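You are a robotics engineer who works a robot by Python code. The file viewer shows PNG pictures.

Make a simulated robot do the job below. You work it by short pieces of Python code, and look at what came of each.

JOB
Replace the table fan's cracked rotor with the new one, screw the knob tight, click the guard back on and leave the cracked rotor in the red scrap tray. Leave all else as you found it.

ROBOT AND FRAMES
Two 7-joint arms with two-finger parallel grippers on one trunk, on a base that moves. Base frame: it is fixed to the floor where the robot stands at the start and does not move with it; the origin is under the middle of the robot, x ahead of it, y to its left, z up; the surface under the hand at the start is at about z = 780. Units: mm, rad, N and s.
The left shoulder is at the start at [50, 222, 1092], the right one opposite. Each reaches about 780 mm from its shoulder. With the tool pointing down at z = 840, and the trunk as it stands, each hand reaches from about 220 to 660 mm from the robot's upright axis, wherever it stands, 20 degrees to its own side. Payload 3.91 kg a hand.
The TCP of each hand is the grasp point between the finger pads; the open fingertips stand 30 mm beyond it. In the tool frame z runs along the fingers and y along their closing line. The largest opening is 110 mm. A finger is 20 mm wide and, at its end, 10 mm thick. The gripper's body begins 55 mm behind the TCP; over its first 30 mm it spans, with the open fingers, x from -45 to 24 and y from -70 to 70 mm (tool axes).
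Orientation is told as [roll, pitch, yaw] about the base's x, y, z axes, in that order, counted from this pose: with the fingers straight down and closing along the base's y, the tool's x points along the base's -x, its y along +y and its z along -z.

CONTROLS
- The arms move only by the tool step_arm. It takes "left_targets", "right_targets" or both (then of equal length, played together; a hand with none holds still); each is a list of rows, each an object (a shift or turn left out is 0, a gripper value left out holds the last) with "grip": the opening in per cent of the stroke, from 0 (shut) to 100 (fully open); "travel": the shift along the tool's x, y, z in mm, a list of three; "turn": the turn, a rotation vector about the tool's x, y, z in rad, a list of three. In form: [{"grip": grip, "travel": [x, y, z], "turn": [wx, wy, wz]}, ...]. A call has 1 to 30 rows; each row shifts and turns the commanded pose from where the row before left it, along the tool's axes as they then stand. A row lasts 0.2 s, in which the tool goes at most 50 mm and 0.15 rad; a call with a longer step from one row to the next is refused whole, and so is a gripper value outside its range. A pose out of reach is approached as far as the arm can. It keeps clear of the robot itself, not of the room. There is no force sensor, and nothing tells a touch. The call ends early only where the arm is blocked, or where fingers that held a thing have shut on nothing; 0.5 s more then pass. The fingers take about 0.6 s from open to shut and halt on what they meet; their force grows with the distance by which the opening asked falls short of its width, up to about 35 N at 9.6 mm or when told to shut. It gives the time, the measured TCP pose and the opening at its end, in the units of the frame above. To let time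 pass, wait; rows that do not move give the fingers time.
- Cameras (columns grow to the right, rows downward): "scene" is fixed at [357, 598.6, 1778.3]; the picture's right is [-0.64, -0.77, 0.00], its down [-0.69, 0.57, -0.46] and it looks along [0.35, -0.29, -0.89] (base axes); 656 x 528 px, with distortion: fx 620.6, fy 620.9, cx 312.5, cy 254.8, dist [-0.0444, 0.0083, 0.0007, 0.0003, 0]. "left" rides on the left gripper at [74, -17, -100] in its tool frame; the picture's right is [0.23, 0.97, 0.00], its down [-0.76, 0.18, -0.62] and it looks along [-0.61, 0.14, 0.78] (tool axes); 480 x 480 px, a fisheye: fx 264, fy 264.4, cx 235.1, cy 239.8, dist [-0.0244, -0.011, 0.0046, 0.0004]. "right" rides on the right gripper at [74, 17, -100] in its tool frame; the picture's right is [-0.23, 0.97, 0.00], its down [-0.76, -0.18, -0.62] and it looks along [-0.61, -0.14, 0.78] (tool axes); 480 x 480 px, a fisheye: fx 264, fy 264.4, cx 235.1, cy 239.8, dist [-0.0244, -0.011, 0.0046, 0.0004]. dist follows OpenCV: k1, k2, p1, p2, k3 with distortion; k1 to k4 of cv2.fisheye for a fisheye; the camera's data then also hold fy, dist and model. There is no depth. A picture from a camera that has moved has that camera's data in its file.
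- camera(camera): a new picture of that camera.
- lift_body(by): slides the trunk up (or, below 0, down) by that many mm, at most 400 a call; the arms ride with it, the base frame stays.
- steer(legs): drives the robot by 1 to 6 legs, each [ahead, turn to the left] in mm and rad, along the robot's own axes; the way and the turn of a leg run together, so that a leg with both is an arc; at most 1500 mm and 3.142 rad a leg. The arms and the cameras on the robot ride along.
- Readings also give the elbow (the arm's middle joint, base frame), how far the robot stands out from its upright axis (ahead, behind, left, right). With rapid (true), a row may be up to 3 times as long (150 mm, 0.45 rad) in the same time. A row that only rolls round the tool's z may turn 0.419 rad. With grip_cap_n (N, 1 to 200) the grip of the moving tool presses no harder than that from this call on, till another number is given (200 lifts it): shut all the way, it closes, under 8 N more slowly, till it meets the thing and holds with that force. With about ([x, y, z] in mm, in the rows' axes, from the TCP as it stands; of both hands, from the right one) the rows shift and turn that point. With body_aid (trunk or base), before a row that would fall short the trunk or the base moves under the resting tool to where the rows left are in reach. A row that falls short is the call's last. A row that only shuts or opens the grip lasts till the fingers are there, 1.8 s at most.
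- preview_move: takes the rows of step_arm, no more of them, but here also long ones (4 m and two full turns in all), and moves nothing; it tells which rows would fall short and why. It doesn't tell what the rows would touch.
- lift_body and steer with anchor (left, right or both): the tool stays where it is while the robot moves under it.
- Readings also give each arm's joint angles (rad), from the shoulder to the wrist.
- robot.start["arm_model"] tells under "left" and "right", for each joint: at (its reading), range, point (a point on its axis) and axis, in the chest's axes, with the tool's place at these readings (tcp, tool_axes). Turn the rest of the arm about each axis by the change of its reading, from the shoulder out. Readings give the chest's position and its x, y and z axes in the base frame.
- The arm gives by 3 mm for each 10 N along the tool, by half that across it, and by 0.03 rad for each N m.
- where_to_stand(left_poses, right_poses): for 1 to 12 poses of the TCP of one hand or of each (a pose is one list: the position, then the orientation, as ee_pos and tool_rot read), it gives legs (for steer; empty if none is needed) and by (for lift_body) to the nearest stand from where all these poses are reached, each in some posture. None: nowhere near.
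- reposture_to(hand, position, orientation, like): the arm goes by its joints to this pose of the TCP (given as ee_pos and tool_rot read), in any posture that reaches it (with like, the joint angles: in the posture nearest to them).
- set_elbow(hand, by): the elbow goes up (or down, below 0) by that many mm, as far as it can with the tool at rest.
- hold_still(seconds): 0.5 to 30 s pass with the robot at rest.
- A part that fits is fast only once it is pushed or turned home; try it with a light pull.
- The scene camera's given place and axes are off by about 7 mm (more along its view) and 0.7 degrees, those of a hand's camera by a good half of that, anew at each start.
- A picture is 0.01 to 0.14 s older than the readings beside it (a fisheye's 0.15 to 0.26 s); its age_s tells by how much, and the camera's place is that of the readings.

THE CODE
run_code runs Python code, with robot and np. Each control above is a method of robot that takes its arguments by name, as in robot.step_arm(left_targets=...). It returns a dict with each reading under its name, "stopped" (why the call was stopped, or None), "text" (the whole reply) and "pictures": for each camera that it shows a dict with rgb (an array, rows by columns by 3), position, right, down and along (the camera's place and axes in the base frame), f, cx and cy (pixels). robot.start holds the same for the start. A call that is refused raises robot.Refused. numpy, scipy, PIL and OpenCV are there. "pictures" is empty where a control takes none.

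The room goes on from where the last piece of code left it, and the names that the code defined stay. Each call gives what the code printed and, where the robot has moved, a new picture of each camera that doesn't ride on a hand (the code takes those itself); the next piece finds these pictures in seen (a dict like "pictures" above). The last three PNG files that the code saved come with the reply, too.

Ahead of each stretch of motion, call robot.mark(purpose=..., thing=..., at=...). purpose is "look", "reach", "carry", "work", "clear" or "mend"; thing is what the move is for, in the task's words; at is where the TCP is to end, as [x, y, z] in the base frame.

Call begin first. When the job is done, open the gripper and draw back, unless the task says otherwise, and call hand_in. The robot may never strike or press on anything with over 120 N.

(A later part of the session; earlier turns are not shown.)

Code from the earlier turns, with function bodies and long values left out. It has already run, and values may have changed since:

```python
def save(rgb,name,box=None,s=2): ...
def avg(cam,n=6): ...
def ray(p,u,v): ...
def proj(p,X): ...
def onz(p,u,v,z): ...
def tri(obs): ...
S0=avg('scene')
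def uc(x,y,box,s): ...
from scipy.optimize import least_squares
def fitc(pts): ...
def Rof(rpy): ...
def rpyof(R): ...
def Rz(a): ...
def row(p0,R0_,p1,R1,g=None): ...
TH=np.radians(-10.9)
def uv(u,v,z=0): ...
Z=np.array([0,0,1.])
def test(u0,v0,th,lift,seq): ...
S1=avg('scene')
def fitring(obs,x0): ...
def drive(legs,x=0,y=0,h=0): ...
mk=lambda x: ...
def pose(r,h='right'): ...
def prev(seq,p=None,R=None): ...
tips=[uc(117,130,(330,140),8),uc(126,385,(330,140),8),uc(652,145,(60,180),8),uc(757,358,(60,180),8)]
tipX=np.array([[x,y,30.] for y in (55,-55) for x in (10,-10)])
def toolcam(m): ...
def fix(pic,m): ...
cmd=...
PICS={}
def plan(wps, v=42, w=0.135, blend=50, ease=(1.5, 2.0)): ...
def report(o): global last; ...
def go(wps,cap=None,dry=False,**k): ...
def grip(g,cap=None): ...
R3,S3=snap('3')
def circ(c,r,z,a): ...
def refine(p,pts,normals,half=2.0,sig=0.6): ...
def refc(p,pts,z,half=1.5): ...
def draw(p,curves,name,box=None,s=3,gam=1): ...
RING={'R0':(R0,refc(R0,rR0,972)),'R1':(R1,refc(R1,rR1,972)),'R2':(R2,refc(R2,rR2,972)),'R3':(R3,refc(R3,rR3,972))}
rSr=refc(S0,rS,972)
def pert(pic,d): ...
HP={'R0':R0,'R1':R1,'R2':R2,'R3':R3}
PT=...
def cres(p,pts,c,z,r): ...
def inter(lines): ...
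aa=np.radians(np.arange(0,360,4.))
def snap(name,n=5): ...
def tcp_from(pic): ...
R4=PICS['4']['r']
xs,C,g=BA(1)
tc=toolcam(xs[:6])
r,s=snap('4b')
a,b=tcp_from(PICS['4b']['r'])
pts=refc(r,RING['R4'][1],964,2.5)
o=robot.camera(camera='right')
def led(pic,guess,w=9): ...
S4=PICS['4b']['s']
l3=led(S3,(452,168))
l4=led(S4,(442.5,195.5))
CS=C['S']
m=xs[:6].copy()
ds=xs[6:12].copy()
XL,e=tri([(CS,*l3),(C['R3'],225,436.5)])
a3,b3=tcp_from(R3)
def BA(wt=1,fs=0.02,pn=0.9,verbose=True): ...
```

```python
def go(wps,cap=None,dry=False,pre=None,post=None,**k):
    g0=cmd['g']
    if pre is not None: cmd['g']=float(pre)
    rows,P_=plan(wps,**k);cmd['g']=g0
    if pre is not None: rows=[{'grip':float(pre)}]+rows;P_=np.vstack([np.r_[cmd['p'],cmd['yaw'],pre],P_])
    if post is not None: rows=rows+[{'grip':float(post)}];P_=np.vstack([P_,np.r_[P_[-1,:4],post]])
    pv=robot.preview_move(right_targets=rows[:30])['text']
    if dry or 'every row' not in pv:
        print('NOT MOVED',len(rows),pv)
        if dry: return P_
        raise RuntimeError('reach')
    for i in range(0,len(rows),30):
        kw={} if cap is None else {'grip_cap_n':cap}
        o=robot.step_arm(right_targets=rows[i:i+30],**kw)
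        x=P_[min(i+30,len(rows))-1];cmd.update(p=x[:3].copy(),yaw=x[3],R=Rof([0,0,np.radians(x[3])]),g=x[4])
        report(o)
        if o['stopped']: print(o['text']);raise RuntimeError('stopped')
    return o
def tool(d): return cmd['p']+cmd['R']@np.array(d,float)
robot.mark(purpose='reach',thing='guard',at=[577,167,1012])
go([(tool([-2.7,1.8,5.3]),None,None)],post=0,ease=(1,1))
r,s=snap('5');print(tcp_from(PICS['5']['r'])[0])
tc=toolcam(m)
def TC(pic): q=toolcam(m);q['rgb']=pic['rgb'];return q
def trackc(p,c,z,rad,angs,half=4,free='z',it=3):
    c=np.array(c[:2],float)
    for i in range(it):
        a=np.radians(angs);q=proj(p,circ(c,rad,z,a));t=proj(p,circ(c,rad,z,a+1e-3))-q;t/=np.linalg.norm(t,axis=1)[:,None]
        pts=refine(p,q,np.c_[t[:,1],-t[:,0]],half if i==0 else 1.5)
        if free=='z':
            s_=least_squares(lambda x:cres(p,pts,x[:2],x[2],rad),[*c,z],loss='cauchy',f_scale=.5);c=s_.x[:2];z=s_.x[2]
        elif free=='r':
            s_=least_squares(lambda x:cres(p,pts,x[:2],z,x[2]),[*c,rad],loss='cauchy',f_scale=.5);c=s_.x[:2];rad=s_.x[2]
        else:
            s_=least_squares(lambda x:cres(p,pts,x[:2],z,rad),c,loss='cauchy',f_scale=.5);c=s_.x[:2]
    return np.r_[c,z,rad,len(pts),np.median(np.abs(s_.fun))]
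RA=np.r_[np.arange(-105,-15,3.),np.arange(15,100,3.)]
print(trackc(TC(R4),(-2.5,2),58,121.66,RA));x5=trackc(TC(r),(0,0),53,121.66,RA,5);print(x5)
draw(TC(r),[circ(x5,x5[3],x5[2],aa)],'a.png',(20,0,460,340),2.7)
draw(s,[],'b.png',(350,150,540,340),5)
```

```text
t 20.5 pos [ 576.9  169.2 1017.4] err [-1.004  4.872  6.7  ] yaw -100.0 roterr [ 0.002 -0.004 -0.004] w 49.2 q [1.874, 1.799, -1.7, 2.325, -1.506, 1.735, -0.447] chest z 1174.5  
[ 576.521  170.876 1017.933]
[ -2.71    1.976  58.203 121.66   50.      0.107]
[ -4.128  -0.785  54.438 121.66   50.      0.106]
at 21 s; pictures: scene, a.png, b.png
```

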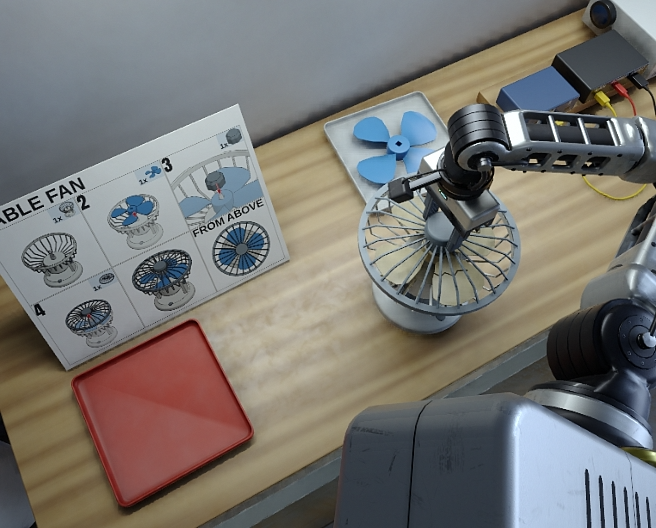

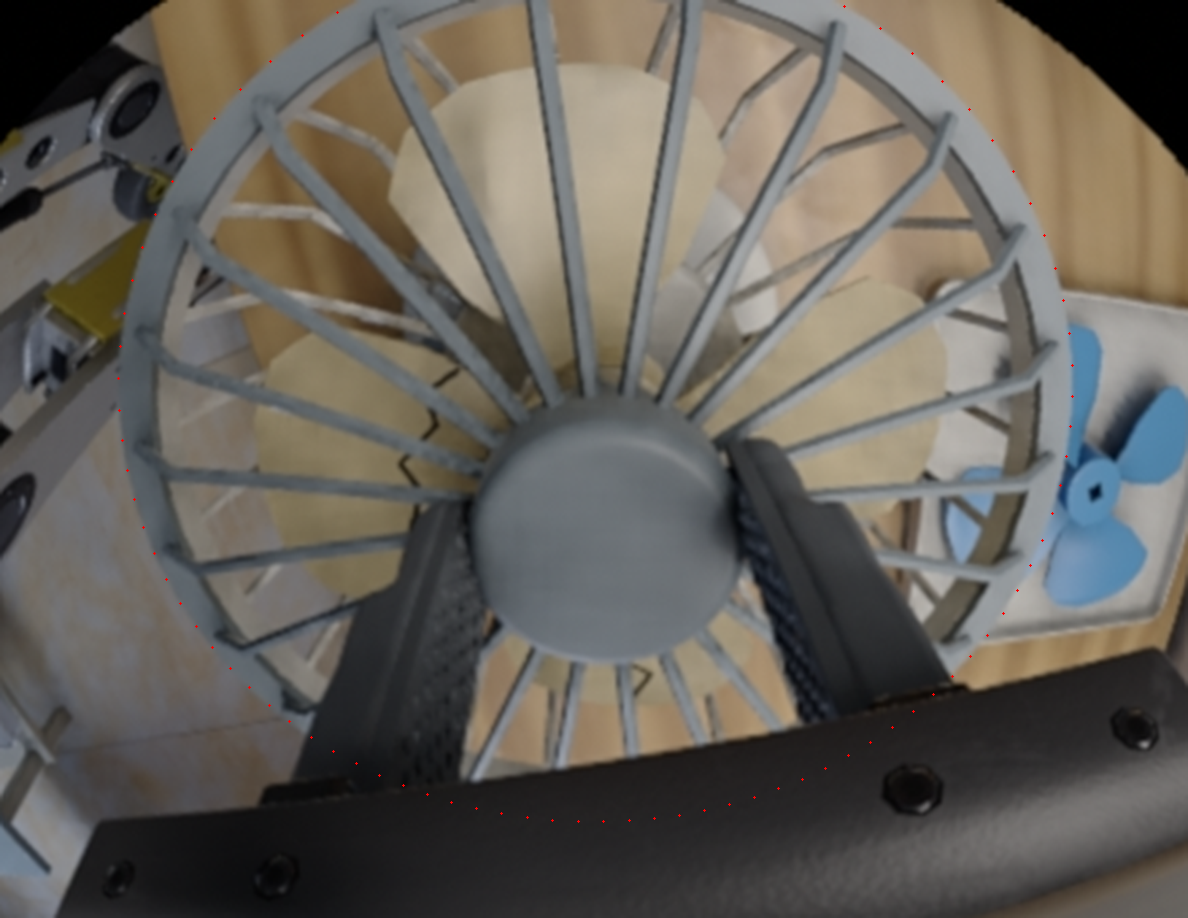

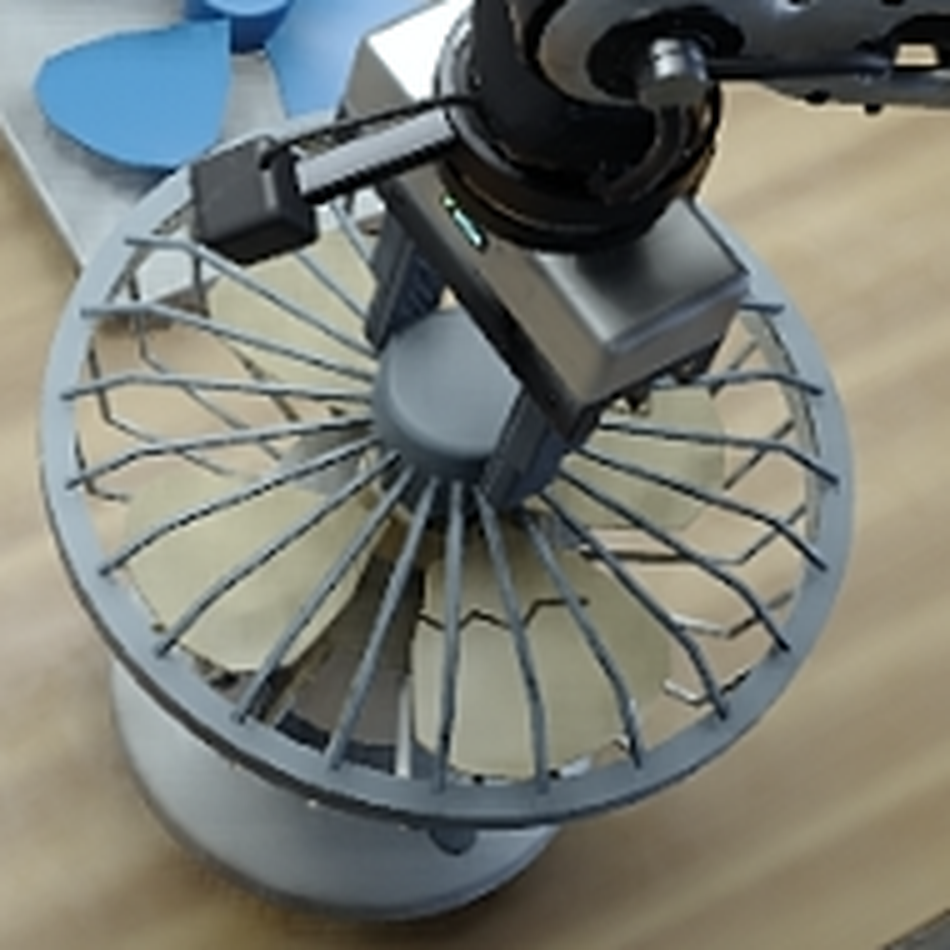

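```python
Cn=np.array([74.,17,-100]);m=m-np.array([1.6,.15,1.05,0,0,0])*0.5
R5=PICS['5']['r']
_plan=plan
def plan(wps,settle=1,**k):
    rows,P_=_plan(wps,**k)
    return rows+[{'travel':[0,0,0]}]*settle,np.vstack([P_]+[P_[-1:]]*settle)
robot.mark(purpose='work',thing='guard',at=[576.6,169,1033])
go([([577.0,167.6,1018],None,None),([577.0,167.6,1033],None,None)],v=6,blend=3,ease=(1,1))
r,s=snap('6');print(tcp_from(PICS['6']['r'])[0])
x6=trackc(TC(r),x5,x5[2],121.66,RA,5);print(x6)
draw(TC(r),[circ(x5,x5[3],x5[2],aa)],'a.png',(20,0,460,340),2.7)
draw(s,[],'b.png',(350,150,540,340),5)
```

```text
t 21.8 pos [ 574.9  172.7 1032.4] err [-2.1  5.1 -0.6] yaw -100.0 roterr [-0.006  0.003 -0.004] w 49.2 q [1.89, 1.78, -1.655, 2.328, -1.459, 1.785, -0.422] chest z 1175.4  
[ 575.021  171.841 1033.227]
[ -2.513  -0.505  55.207 121.66   50.      0.182]
at 22 s; pictures: scene, a.png, b.png
```

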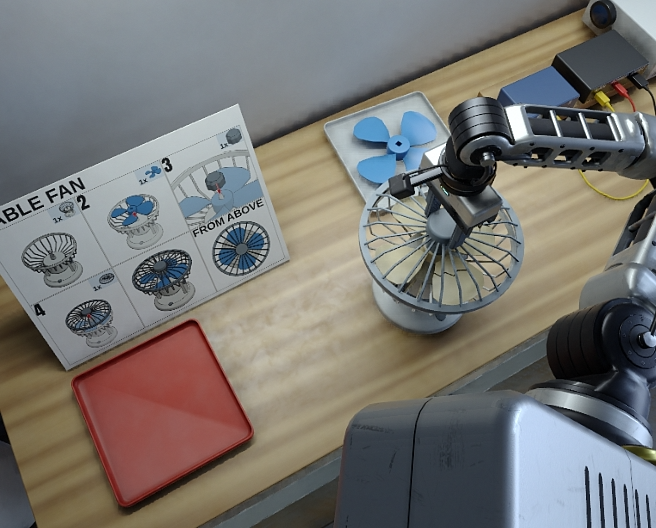

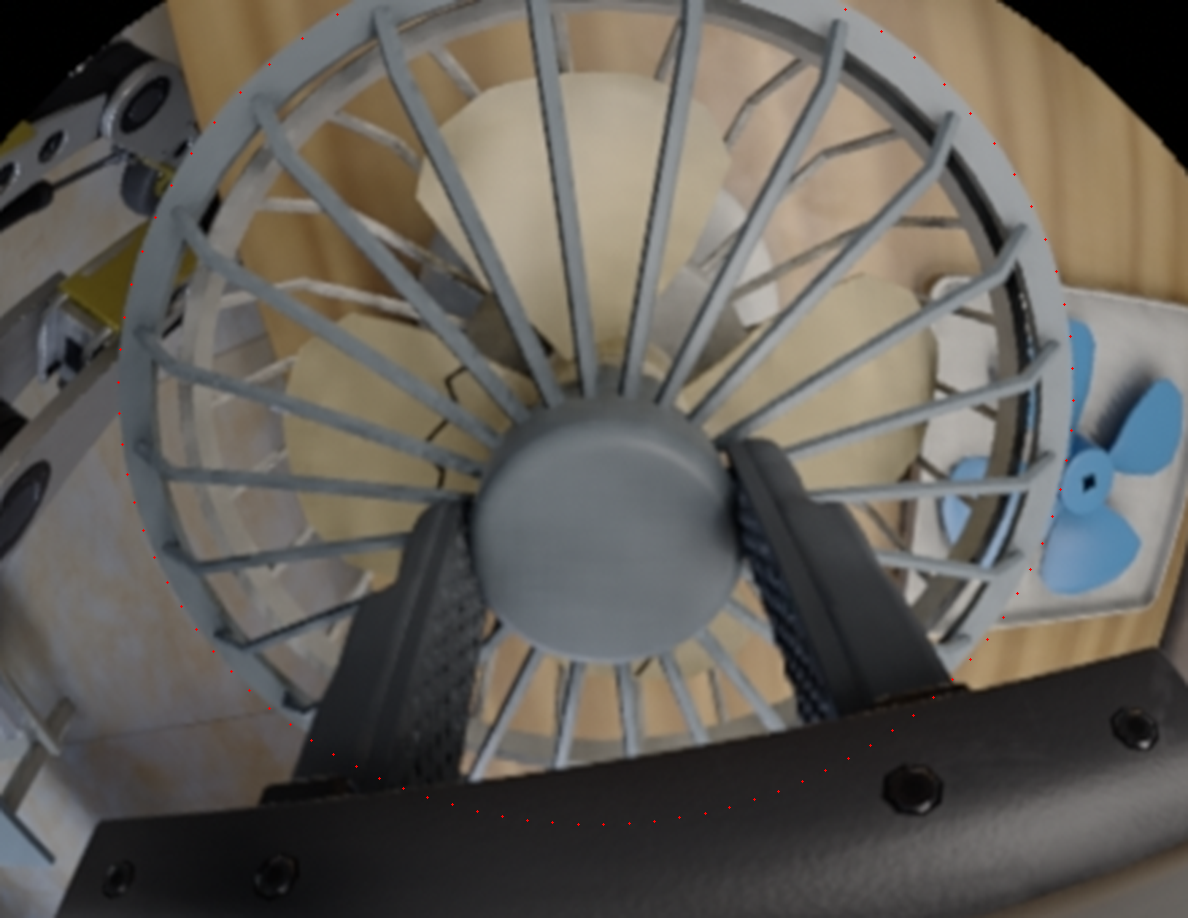

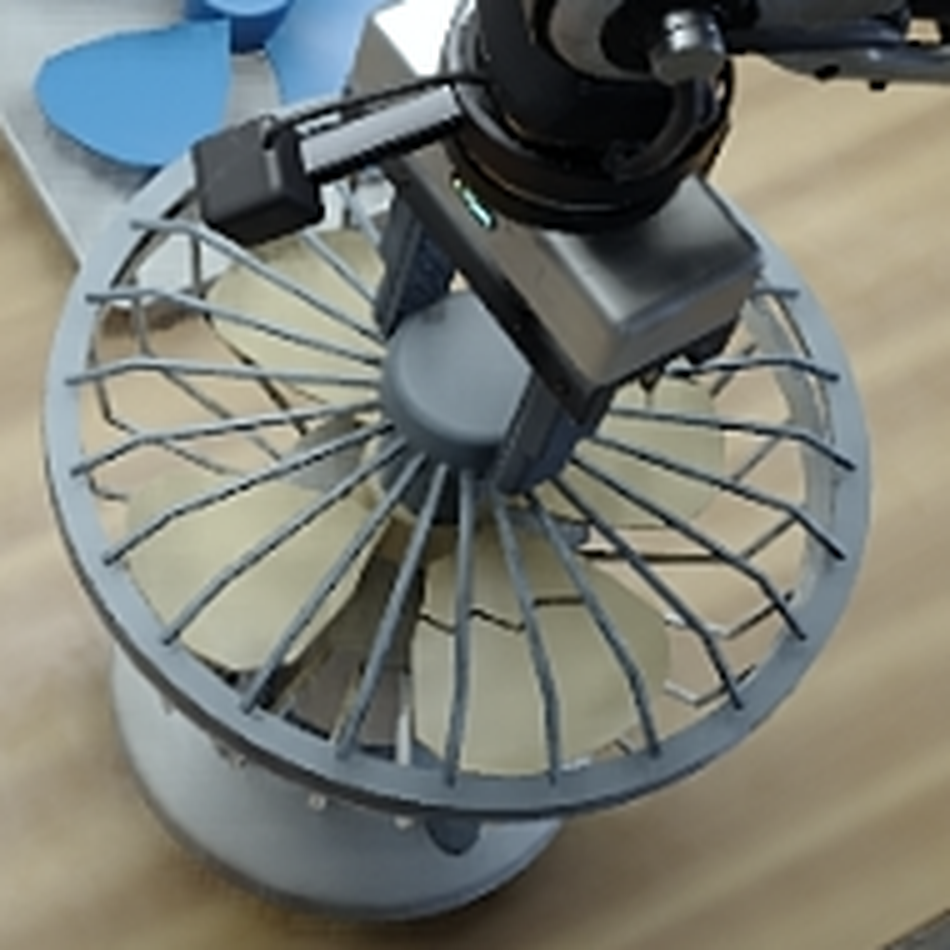

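```python
cmd['p']=cmd['p']-np.array([1.9,-3.3,0.7])
del HP['R4'],RING['R4'];PT['hub'].pop()
HP['R5']=R5;q=proj(toolcam(m+np.array([-.8,0,-.5,0,0,0])),circ(x5,x5[3],x5[2],np.radians(RA[::3])));RING['R5']=(R5,refc(fix(R5,m),q,964,2));PT['hub'].append(('R5',uc(1095,492,(20,0),2.7)))
a3,b3=tcp_from(R3)
xs,C,g,k_=BA(fs=0.001,verbose=False);m=xs[:6].copy();ds=xs[6:12].copy();CS=C['S']
sk=[uc(x,y,(0,40),6) for x,y in [(120,95),(180,175),(228,280),(255,400),(263,520),(250,640)]]
print('skirt bottom',least_squares(lambda z:cres(C['R2'],refc(C['R2'],sk,955),g[:2],z[0],g[3]),[955]).x)
E={'R0':[(100,102),(240,85),(350,93)],'R2':[(90,20),(150,26),(240,49),(325,84),(390,128)],'R3':[(106,2),(120,58),(190,248),(205,284)]}
def eres(x): return np.concatenate([[onz(C[k],u,v,x[0])@np.array([np.cos(x[1]),np.sin(x[1]),0])-x[2] for u,v in refine(C[k],E[k],[np.array([0,1.]) if k!='R3' else np.array([1.,0])]*9,3)] for k in E])
s_=least_squares(eres,[780,TH,362]);print('table',s_.x,s_.fun)
F=np.array([g[0],g[1],0]);G=uv(535,5)
print(G,np.linalg.norm(G-F))
c1=pert(S1,ds);draw(c1,[circ(G,122,780,aa)],'a.png',(400,100,656,350),4)
draw(C['R1'],[circ(G,122,778,aa)],'b.png',(60,60,400,300),3)
```

```text
rms 0.5046275795072925 m [-11.338  -5.896   7.99    0.003   0.004   0.002] [0.495 0.387 0.494 0.002 0.003 0.002] scene [ 2.035 -2.871  0.035  0.001  0.005 -0.001] 
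guard [576.546 166.828 965.359 121.3   999.098] [0.531 0.542 0.782 0.325 1.823] intr [-0.     0.001  0.042  0.   ] [0.001 0.198 0.198 0.001] {'hub': array([813.986,  -0.493, 810.367]), 'button': array([511.92 , 184.894, 805.622]), 'sheet': array([753.573, 316.663, 802.115]), 'g1': array([948.087,  74.507, 794.616]), 'g3': array([682.302, -80.994, 791.068]), 'red': array([776.276, 506.448, 784.937])}
[[-0.286  0.024 -0.334 -0.     0.     0.   ]
 [-0.542  0.684 -0.286  0.     0.     0.002]
 [-1.075 -0.21   0.174 -0.     0.001 -0.002]
 [ 0.771 -0.375 -0.285  0.    -0.     0.001]
 [ 0.679  0.476  0.243 -0.    -0.001 -0.001]]
skirt bottom [955.873]
table [780.62   -0.19  368.178] [-0.306  0.718  1.112 -0.412 -0.528 -0.761 -0.478  1.122  0.778 -0.401
 -0.842]
[526.293 -96.256   0.   ] 267.84053922871755
at 22 s; pictures: a.png, b.png
```

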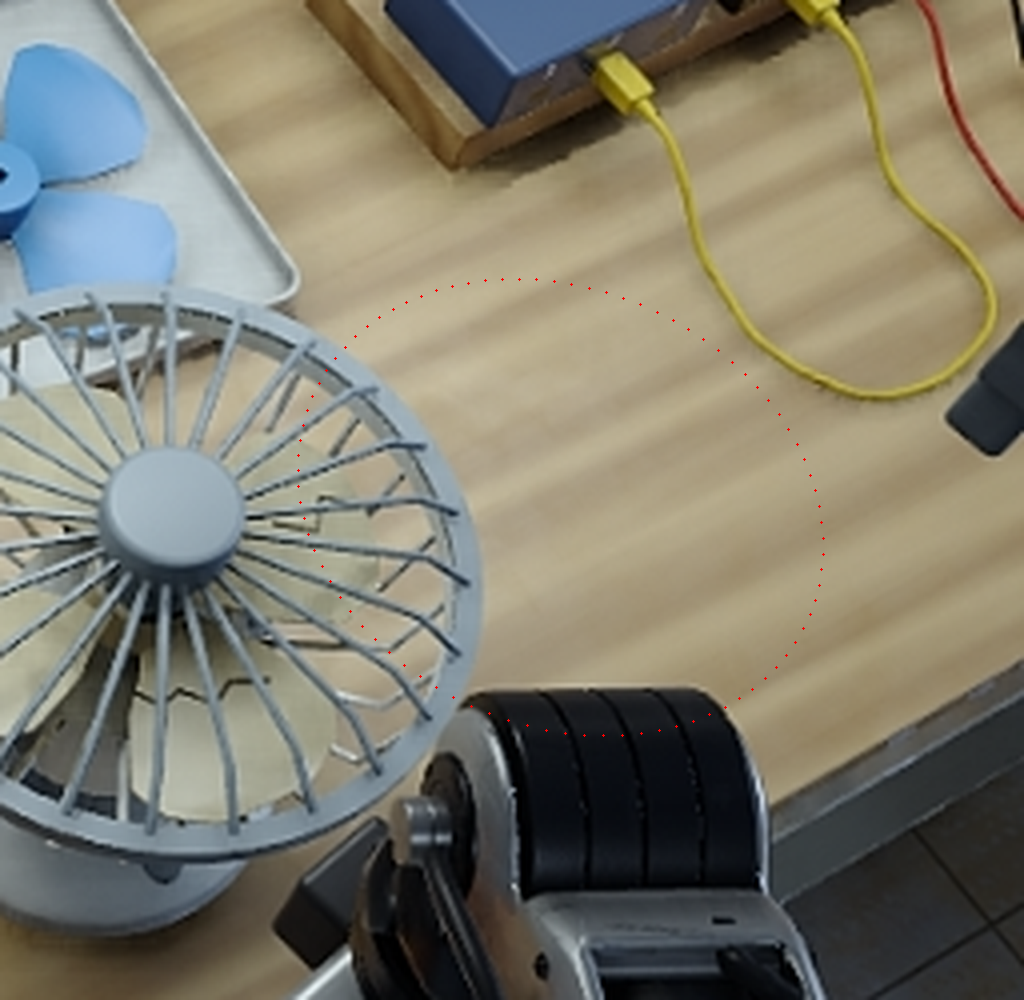

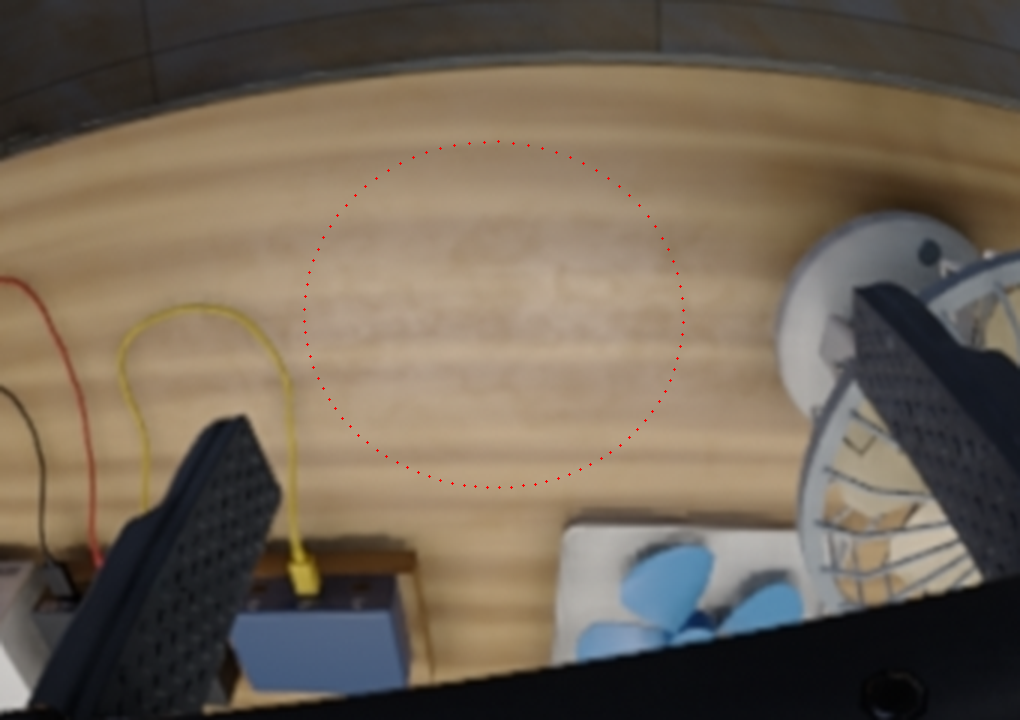

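```python
G2=uv(540,16)
robot.mark(purpose='carry',thing='guard',at=(G2+Z*845).tolist())
go([(np.r_[cmd['p'][:2],1070],None,None),(G+Z*1075,None,None),(G+Z*930,None,None),(G2+Z*875,None,None),(G2+Z*844,None,None)],v=40,blend=[40,45,25,15],ease=(2,5))
r,s=snap('7');print(tcp_from(PICS['7']['r'])[0])
x5=trackc(TC(R5),x5,x5[2],g[3],RA,3);x6=trackc(TC(PICS['6']['r']),x5,x5[2],g[3],RA,3);x7=trackc(TC(r),x5,x5[2],g[3],RA,5);print(x5,x6,x7)
draw(TC(r),[circ(x5,x5[3],x5[2],aa)],'a.png',(20,0,460,340),2.7)
```

```text
t 25.5 pos [532.4 -87.3 844.3] err [-0.883 -0.9    0.3  ] yaw -100.0 roterr [-0.005  0.001 -0.002] w 49.1 q [1.58, 2.189, -2.035, 1.723, -1.655, 1.122, -1.429] chest z 1173.4  
[533.623 -87.055 846.381]
[ -3.412  -0.666  53.678 121.3    49.      0.112] [ -2.582  -0.436  53.939 121.3    50.      0.195] [ -2.656  -0.532  53.835 121.3    52.      0.101]
at 26 s; pictures: scene, a.png
```

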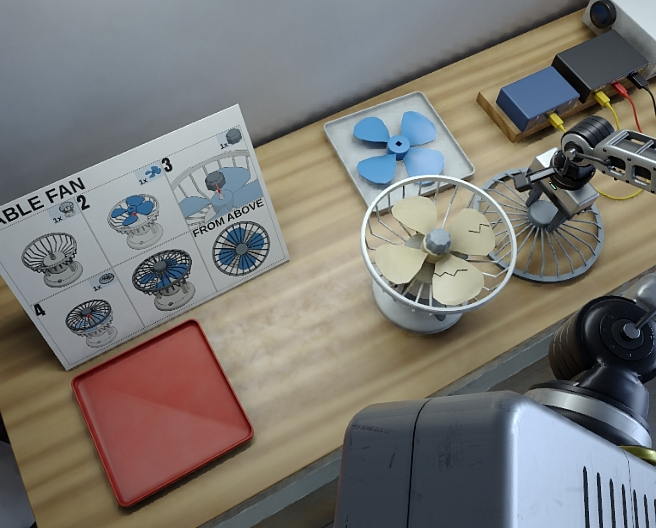

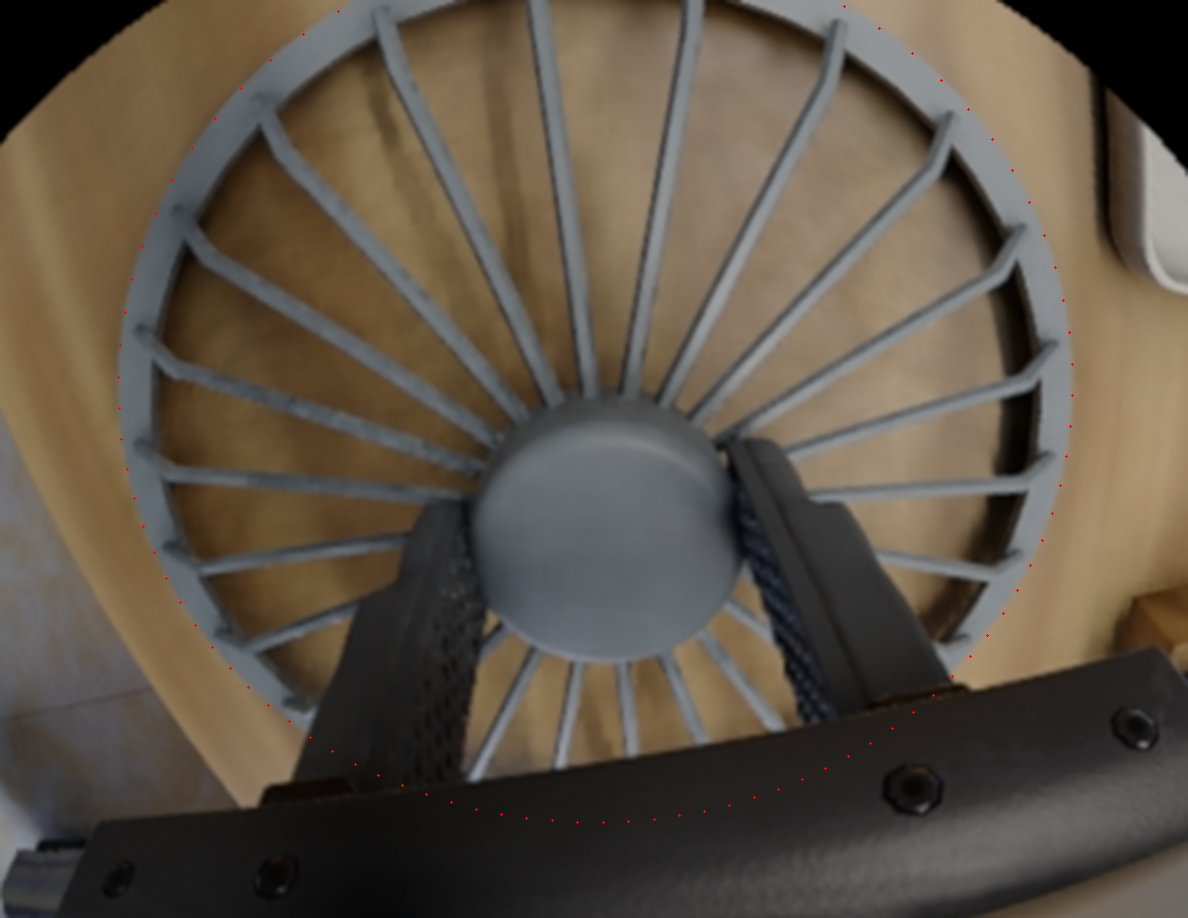

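```python
S7=pert(avg('scene',10),ds)
draw(S7,[],'a.png',(355,165,525,325),7)
draw(S7,[np.array([[F[0],F[1],z] for z in range(900,990,10)])],'b.png',(410,218,465,273),18,.7)
draw(S7,[],'c.png',(490,180,620,295),8)
```

```text
at 26 s; pictures: a.png, b.png, c.png
```

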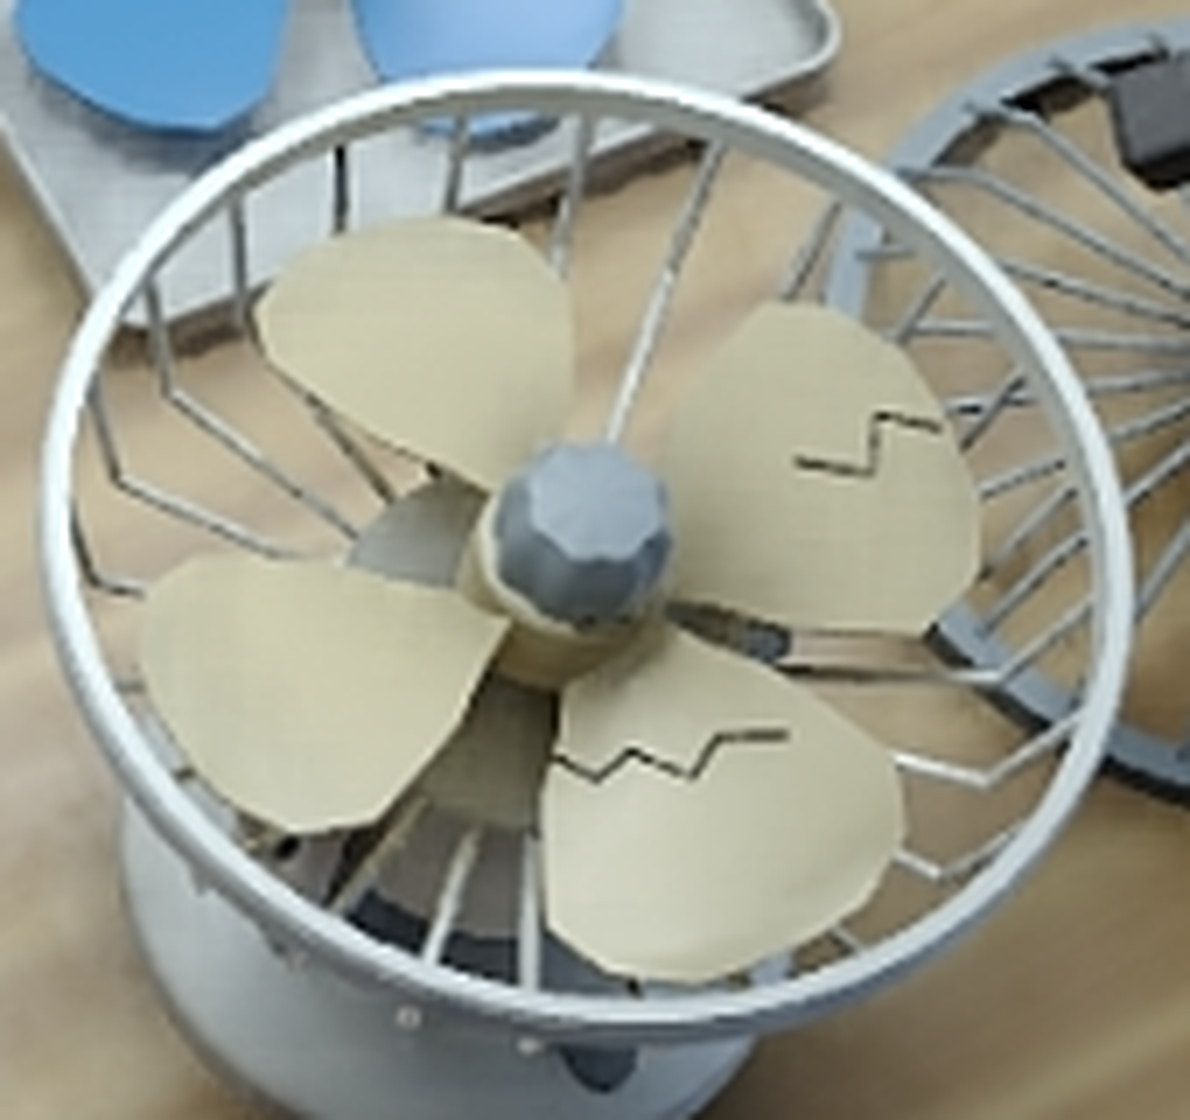

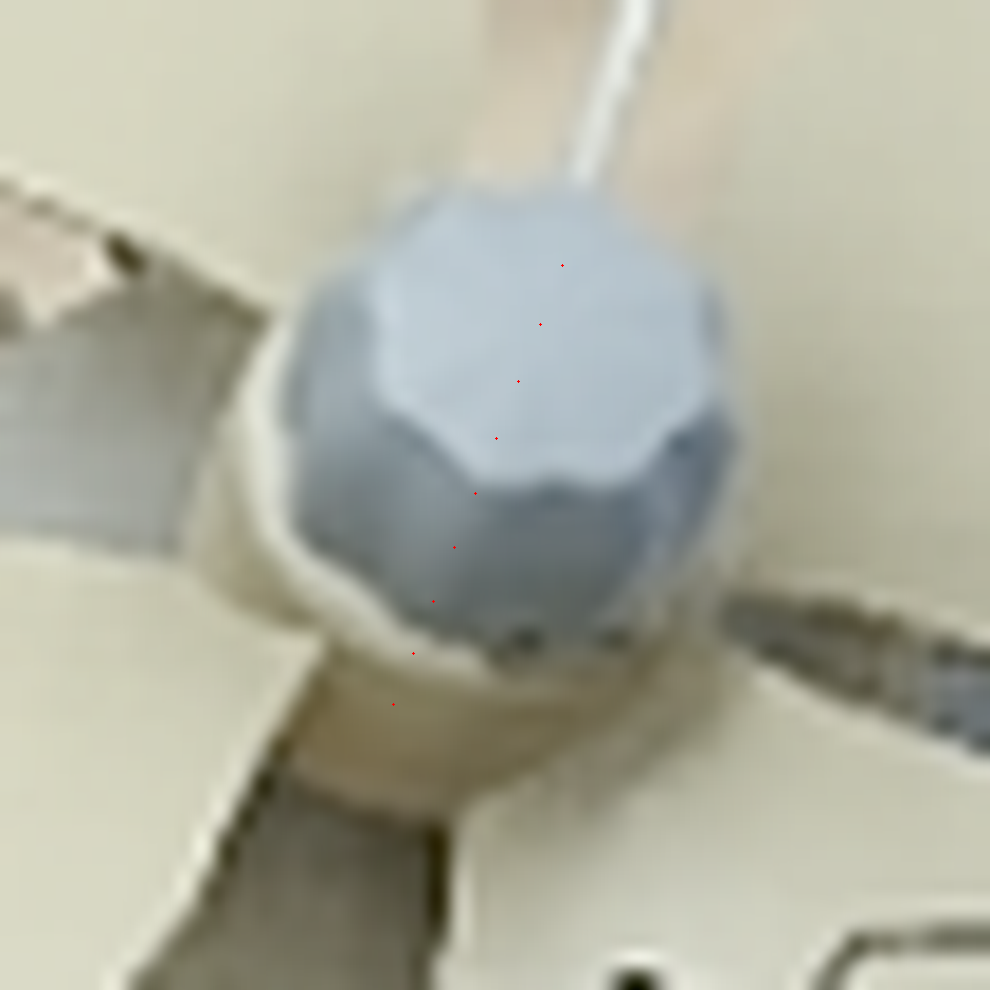

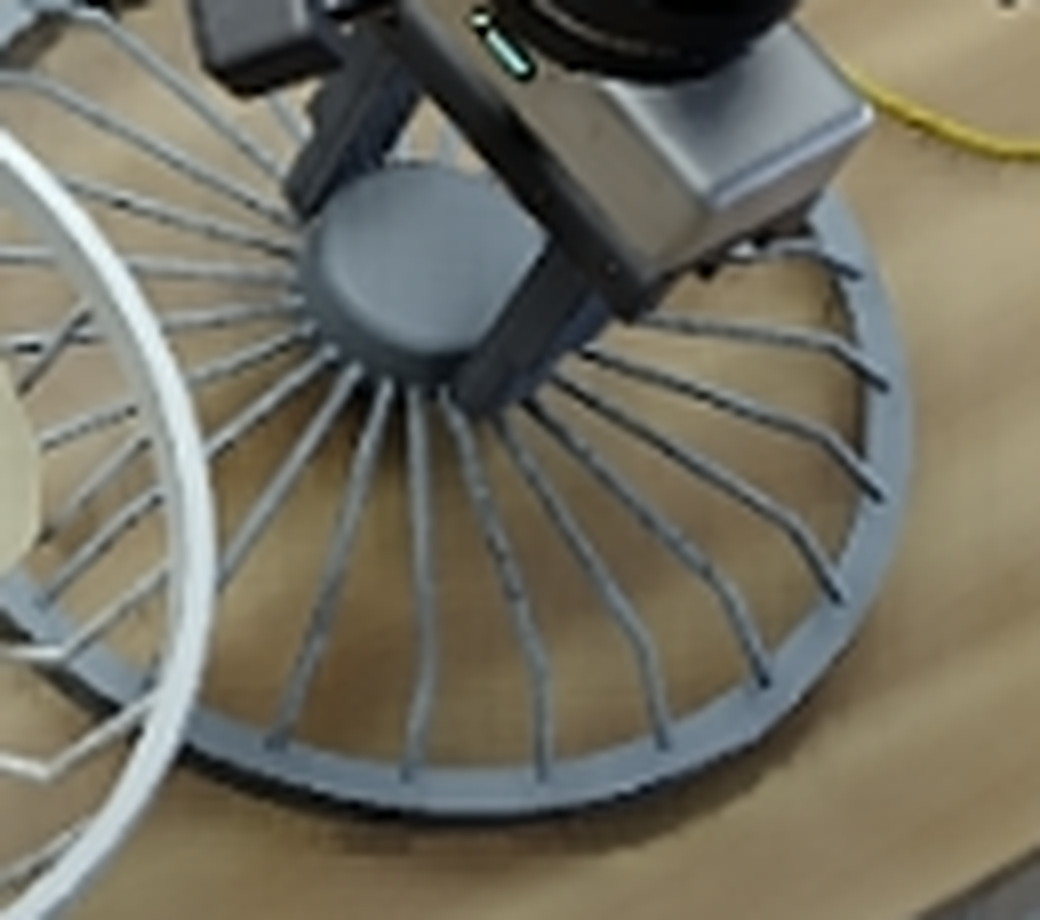

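```python
W=np.array([onz(S7,*uc(x,y,(410,218),18),968) for x,y in [(445,192),(585,190),(690,275),(708,385),(625,478),(485,480),(385,400),(372,280)]]);c=W.mean(0)
an=np.degrees(np.arctan2(*(W-c)[:,1::-1].T));print(c,np.linalg.norm(W-c,axis=1),an%45)
ph=np.degrees(np.angle(np.exp(8j*np.radians(an)).mean()))/8;flat=(ph+22.5)%45
y0=flat-45*np.floor((flat+288)/45);print('flat',flat,'start yaw',y0)
GUARD_REL=dict(cmd)
robot.mark(purpose='clear',thing='guard',at=(G2+Z*844).tolist())
grip(60)
robot.mark(purpose='reach',thing='knob',at=(F+Z*985).tolist())
go([(G2+Z*885,-103,None),(G2+Z*1040,-100+(y0+100)*.42,None),(F+Z*1030,y0,54)],blend=[20,80],w=0.148,ease=(1.5,3))
r,s=snap('8');print(tcp_from(PICS['8']['r'])[0])
draw(r,[],'a.png',(20,0,460,340),2.7)
draw(r,[np.array([[F[0],F[1],z] for z in range(900,990,10)])],'b.png',(200,120,300,220),10)
```

```text
[576.646 166.687 968.   ] [14.937 14.697 14.439 14.54  14.708 14.711 14.532 14.201] [30.766 29.133 28.305 31.352 29.484 28.136 30.471 29.214]
flat 7.1067146054214465 start yaw -262.8932853945785
t 26.1 pos [532.2 -87.1 844.3] err [-1.083 -0.7    0.3  ] yaw -100.0 roterr [-0.005  0.001 -0.002] w 66.3 q [1.58, 2.189, -2.035, 1.724, -1.655, 1.121, -1.429] chest z 1173.4  
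t 31.0 pos [ 577.3  167.4 1030. ] err [0.754 0.572 0.   ] yaw -262.9 roterr [-0.004  0.     0.001] w 60.3 q [1.276, 1.82, -1.126, 2.318, -1.41, 1.641, 2.375] chest z 1173.8  
[ 576.31   166.71  1031.588]
at 31 s; pictures: scene, a.png, b.png
```

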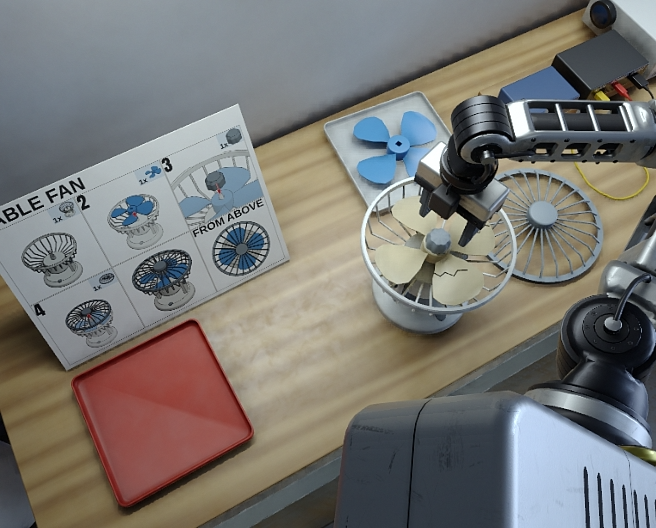

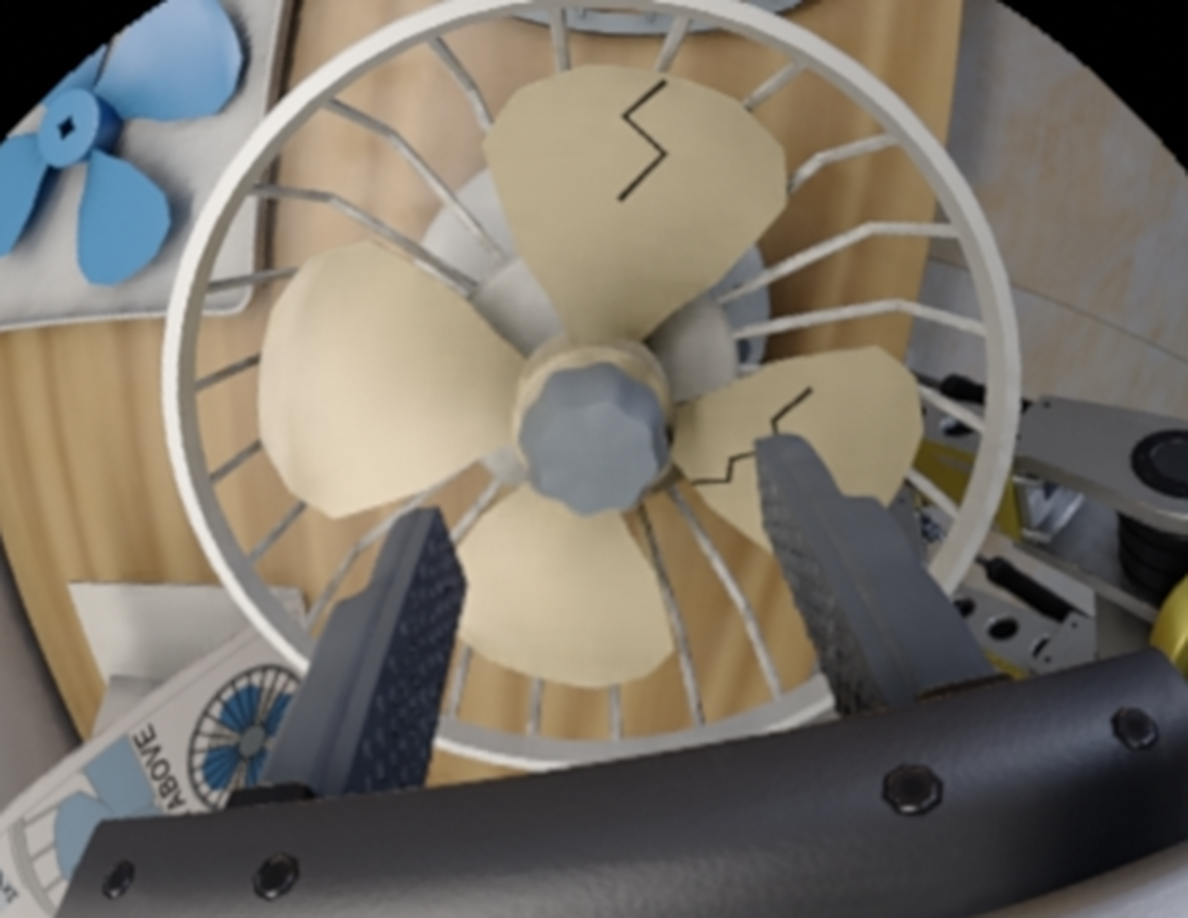

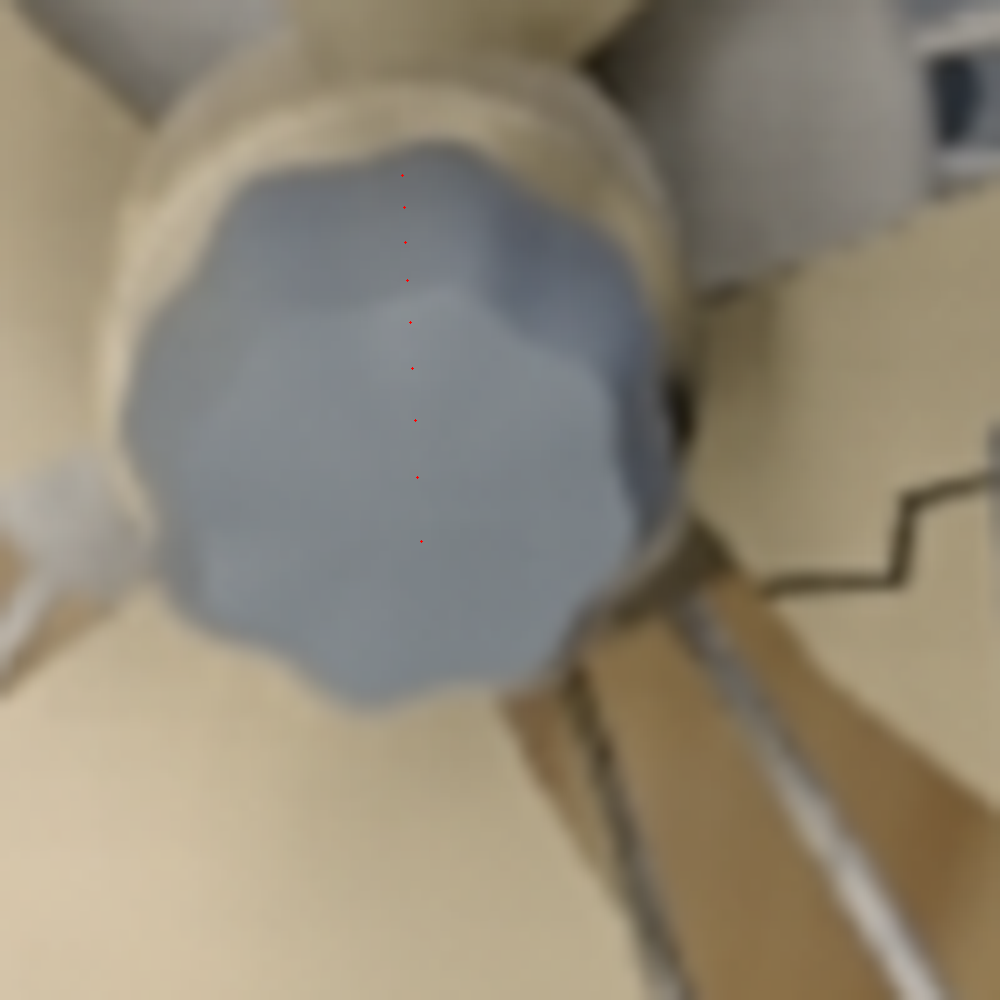

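```python
R8=PICS['8']['r'];HP['R8']=R8
u8=lambda x,y:uc(x,y,(20,0),2.7);u7=lambda x,y:uc(x,y,(355,165),7)
PT['hub'].append(('R8',u8(67,127)))
PT['k1']=[('S',u7(879,416)),('R8',u8(625,117))]
PT['k2']=[('S',u7(872,472)),('R8',u8(664,154))]
PT['k3']=[('S',u7(797,461)),('R8',u8(621,199))]
PT['k4']=[('S',u7(721,738)),('R8',u8(773,422))]
PT['k5']=[('S',u7(633,753)),('R8',uc(910,501,(200,120),10)),('R3',uc(62,272,(200,100),9))][:2]
PT['k6']=[('S',u7(598,778)),('R8',uc(901,581,(200,120),10)),('R3',uc(62,272,(200,100),9))]
PT['knob']=[('S',uc(537.5,337.5,(410,218),18)),('R8',uc(407,497,(200,120),10))]
xs,C,g,k_=BA(fs=0.001,verbose=True);m=xs[:6].copy();ds=xs[6:12].copy();CS=C['S'];S7=dict(CS,rgb=S7['rgb'])
t8=TC(R8)
for z in (66,69,72): print('rear ring',trackc(t8,(0,0),z,117,np.r_[np.arange(-110,-20,3.),np.arange(20,100,3.)],5,'r'))
for z in (956,959,962): print('rear ring w',trackc(C['R8'],g,z,117,np.arange(-190,20,3.),4,'r'),trackc(S7,g,z,117,np.arange(-150,20,3.),3,'r'))
hubtop=[uc(x,y,(200,120),10) for x,y in [(130,520),(100,420),(105,310),(150,205),(230,130),(320,90),(420,82),(510,100),(660,560),(620,598)]]
for z in (944,947,950): print('hub top',z,fitc([onz(C['R8'],u,v,z) for u,v in hubtop]))
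```

```text
rms 0.5002989702416386 m [-11.051  -6.039   7.826   0.001   0.003   0.002] [0.447 0.363 0.481 0.002 0.002 0.002] scene [ 0.292 -2.629 -1.292  0.001  0.002 -0.001] 
guard [576.827 167.27  965.616 121.272 999.267] [0.467 0.499 0.74  0.32  1.799] intr [ 0.    -0.009  0.03   0.   ] [0.001 0.198 0.197 0.001] {'hub': array([816.418,  -2.462, 807.753]), 'button': array([512.48 , 185.615, 805.791]), 'sheet': array([755.943, 315.697, 799.026]), 'g1': array([950.271,  73.682, 793.263]), 'g3': array([682.807, -80.412, 791.772]), 'red': array([776.707, 506.741, 786.128]), 'k1': array([560.381,  85.893, 936.66 ]), 'k2': array([551.663,  96.677, 935.263]), 'k3': array([563.668, 108.329, 936.836]), 'k4': array([526.889, 172.25 , 939.513]), 'k5': array([537.693, 185.982, 932.89 ]), 'k6': array([538.333, 194.308, 930.19 ]), 'knob': array([576.487, 167.406, 968.472])}
[[-0.134  0.075 -0.224  0.     0.     0.   ]
 [-0.354  0.796 -0.313 -0.     0.     0.002]
 [-0.929 -0.272  0.281 -0.     0.001 -0.001]
 [ 0.69  -0.007 -0.272  0.    -0.001  0.   ]
 [ 0.818  0.755  0.319  0.    -0.001 -0.001]
 [-0.731 -1.033 -0.177 -0.001  0.001  0.   ]]
prior [-1.4 -0.8  1.   0.2  0.4  0.3  0.  -0.3 -0.1  0.1  0.2 -0.1  0.  -0.
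  0.2  0. ]
pose [-0.1  0.1 -0.2  0.   0.   0.1 -0.4  0.9 -0.3 -0.   0.   0.9 -1.  -0.3
  0.3 -0.2  0.5 -0.7  0.8 -0.  -0.3  0.2 -0.3  0.2  0.9  0.8  0.4  0.2
 -0.4 -0.4 -0.8 -1.1 -0.2 -0.4  0.4  0.2]
tips [-1.1 -0.8 -1.1  1.7  0.2 -0.9  0.7  2. ]
tipsS [-0.7  1.2  0.9  0. ]
ringR0 [-0.1  0.4  1.1 -1.1 -0.3  0. ]
ringR1 [ 0.2 -0.2  0.   0.5  0.3 -0.4 -0.3  0.4  0.5 -1.1 -1.3]
ringR2 [ 0.   0.  -0.2 -0.  -0.2  0.1  0.2 -1.2  0. ]
ringR3 [-0.3 -0.4 -0.3  0.1  0.4  0.1  0.1 -0.  -0.1  0.1  0.9  0.2 -0.3 -0.3
 -0.4  0.3 -0.3]
ringR5 [-0.2 -0.3  0.1 -0.3  0.4  0.  -0.3 -0.1  0.2  0.3  0.5  0.2  0.2 -0.2
  0.3 -0.1 -0.2]
ringS [ 0.1  0.  -0.   0.4  0.3 -1.5  0.7  0.5  0.5  0.5  0.3 -0.4 -0.1 -0.3
 -0.1  0.1  0.1]
cap [ 0.4  0.2  0.3 -0. ]
hub [ 0.4 -0.3  0.5  0.7 -0.2 -0.5 -0.3  0.5  0.2  0.2]
button [ 0.3  0.1 -0.6  0.8  0.3 -1. ]
sheet [-0.2 -0.1 -0.2 -0.2]
g1 [-0.7  0.7  0.   0.8 -0.3  0.3]
g3 [ 0.4  0.5  0.  -0.3 -0.2  0.7]
red [-0.   0.1  0.  -0.4 -0.2  0.3]
k1 [-0.5 -0.1  0.2 -0.2]
k2 [-0.2 -0.1  0.1 -0.1]
k3 [ 0.2  0.1 -0.1  0.1]
k4 [-1.  -0.4  0.5 -0.3]
k5 [-0.6 -0.3  0.3 -0.2]
k6 [ 0.6 -0.  -0.7  0.  -0.6 -0. ]
knob [ 0.3  0.2 -0.1  0.1]
rear ring [ -0.266  -1.292  66.    113.196  54.      0.127]
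rear ring [ -1.436  -1.525  69.    115.32   54.      0.107]
rear ring [ -2.634  -1.76   72.    117.464  54.      0.11 ]
rear ring w [576.524 169.477 956.    119.8    60.      0.106] [574.762 164.853 956.    114.866  53.      0.228]
rear ring w [576.452 168.268 959.    117.652  60.      0.102] [574.247 165.655 959.    114.083  55.      0.278]
rear ring w [576.385 167.07  962.    115.517  60.      0.106] [576.167 168.649 962.    116.342  56.      0.096]
hub top 944 (array([575.779, 169.01 ]), np.float64(22.98408422861429), np.float64(0.22395108938266398))
hub top 947 (array([575.728, 167.89 ]), np.float64(22.600318079396608), np.float64(0.22021176932388564))
hub top 950 (array([575.676, 166.771]), np.float64(22.216551930170045), np.float64(0.21647244926512005))
at 31 s; pictures: none, as the robot has not moved
```

```python
F=np.array([576.5,167.3,0])
def roll(dy,dz=0,step=0.40,pre=None,post=None,cap=None,settle=0):
    n=int(np.ceil(abs(np.radians(dy))/step+0.0))+1
    wts=np.ones(n);wts[0]=wts[-1]=.5;wts/=wts.sum()
    rows=[{'turn':[0,0,float(-np.radians(dy)*w_)],**({'travel':[0,0,float(-dz*w_)]} if dz else {})} for w_ in wts]
    rows+=[{'travel':[0,0,0]}]*settle
    if pre is not None: rows=[{'grip':float(pre)}]+rows
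    if post is not None: rows+=[{'grip':float(post)}]
    pv=robot.preview_move(right_targets=rows)['text']
    if 'every row' not in pv: raise RuntimeError(pv)
    o=robot.step_arm(right_targets=rows,**({} if cap is None else {'grip_cap_n':cap}))
    cmd['yaw']+=dy;cmd['R']=Rof([0,0,np.radians(cmd['yaw'])]);cmd['p']=cmd['p']+Z*dz
    if pre is not None: cmd['g']=float(pre)
    if post is not None: cmd['g']=float(post)
    report(o)
    if o['stopped']: print(o['text']);raise RuntimeError('stopped')
    return o
robot.mark(purpose='reach',thing='knob',at=(F+Z*982.5).tolist())
go([(F+Z*982.5,None,48)],v=20,settle=0)
robot.mark(purpose='work',thing='knob',at=(F+Z*983).tolist())
roll(22,step=.12,pre=0,settle=1)
r,s=snap('9');print(tcp_from(PICS['9']['r'])[0])
draw(r,[],'a.png',(20,0,460,340),2.7)
draw(s,[],'b.png',(355,165,525,325),7)
```

```text
t 32.3 pos [576.1 167.1 983.3] err [-0.4 -0.2  0.8] yaw -262.9 roterr [-0.004  0.001  0.001] w 53.5 q [1.183, 1.826, -1.243, 2.337, -1.536, 1.475, 2.382] chest z 1173.8  
t 34.1 pos [576.2 168.7 982.1] err [-0.3  1.4 -0.4] yaw -240.9 roterr [-0.004 -0.001 -0.005] w 33.4 q [1.241, 1.822, -1.292, 2.337, -1.545, 1.487, 2.002] chest z 1173.7  
[576.611 168.844 983.975]
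at 34 s; pictures: scene, a.png, b.png
```

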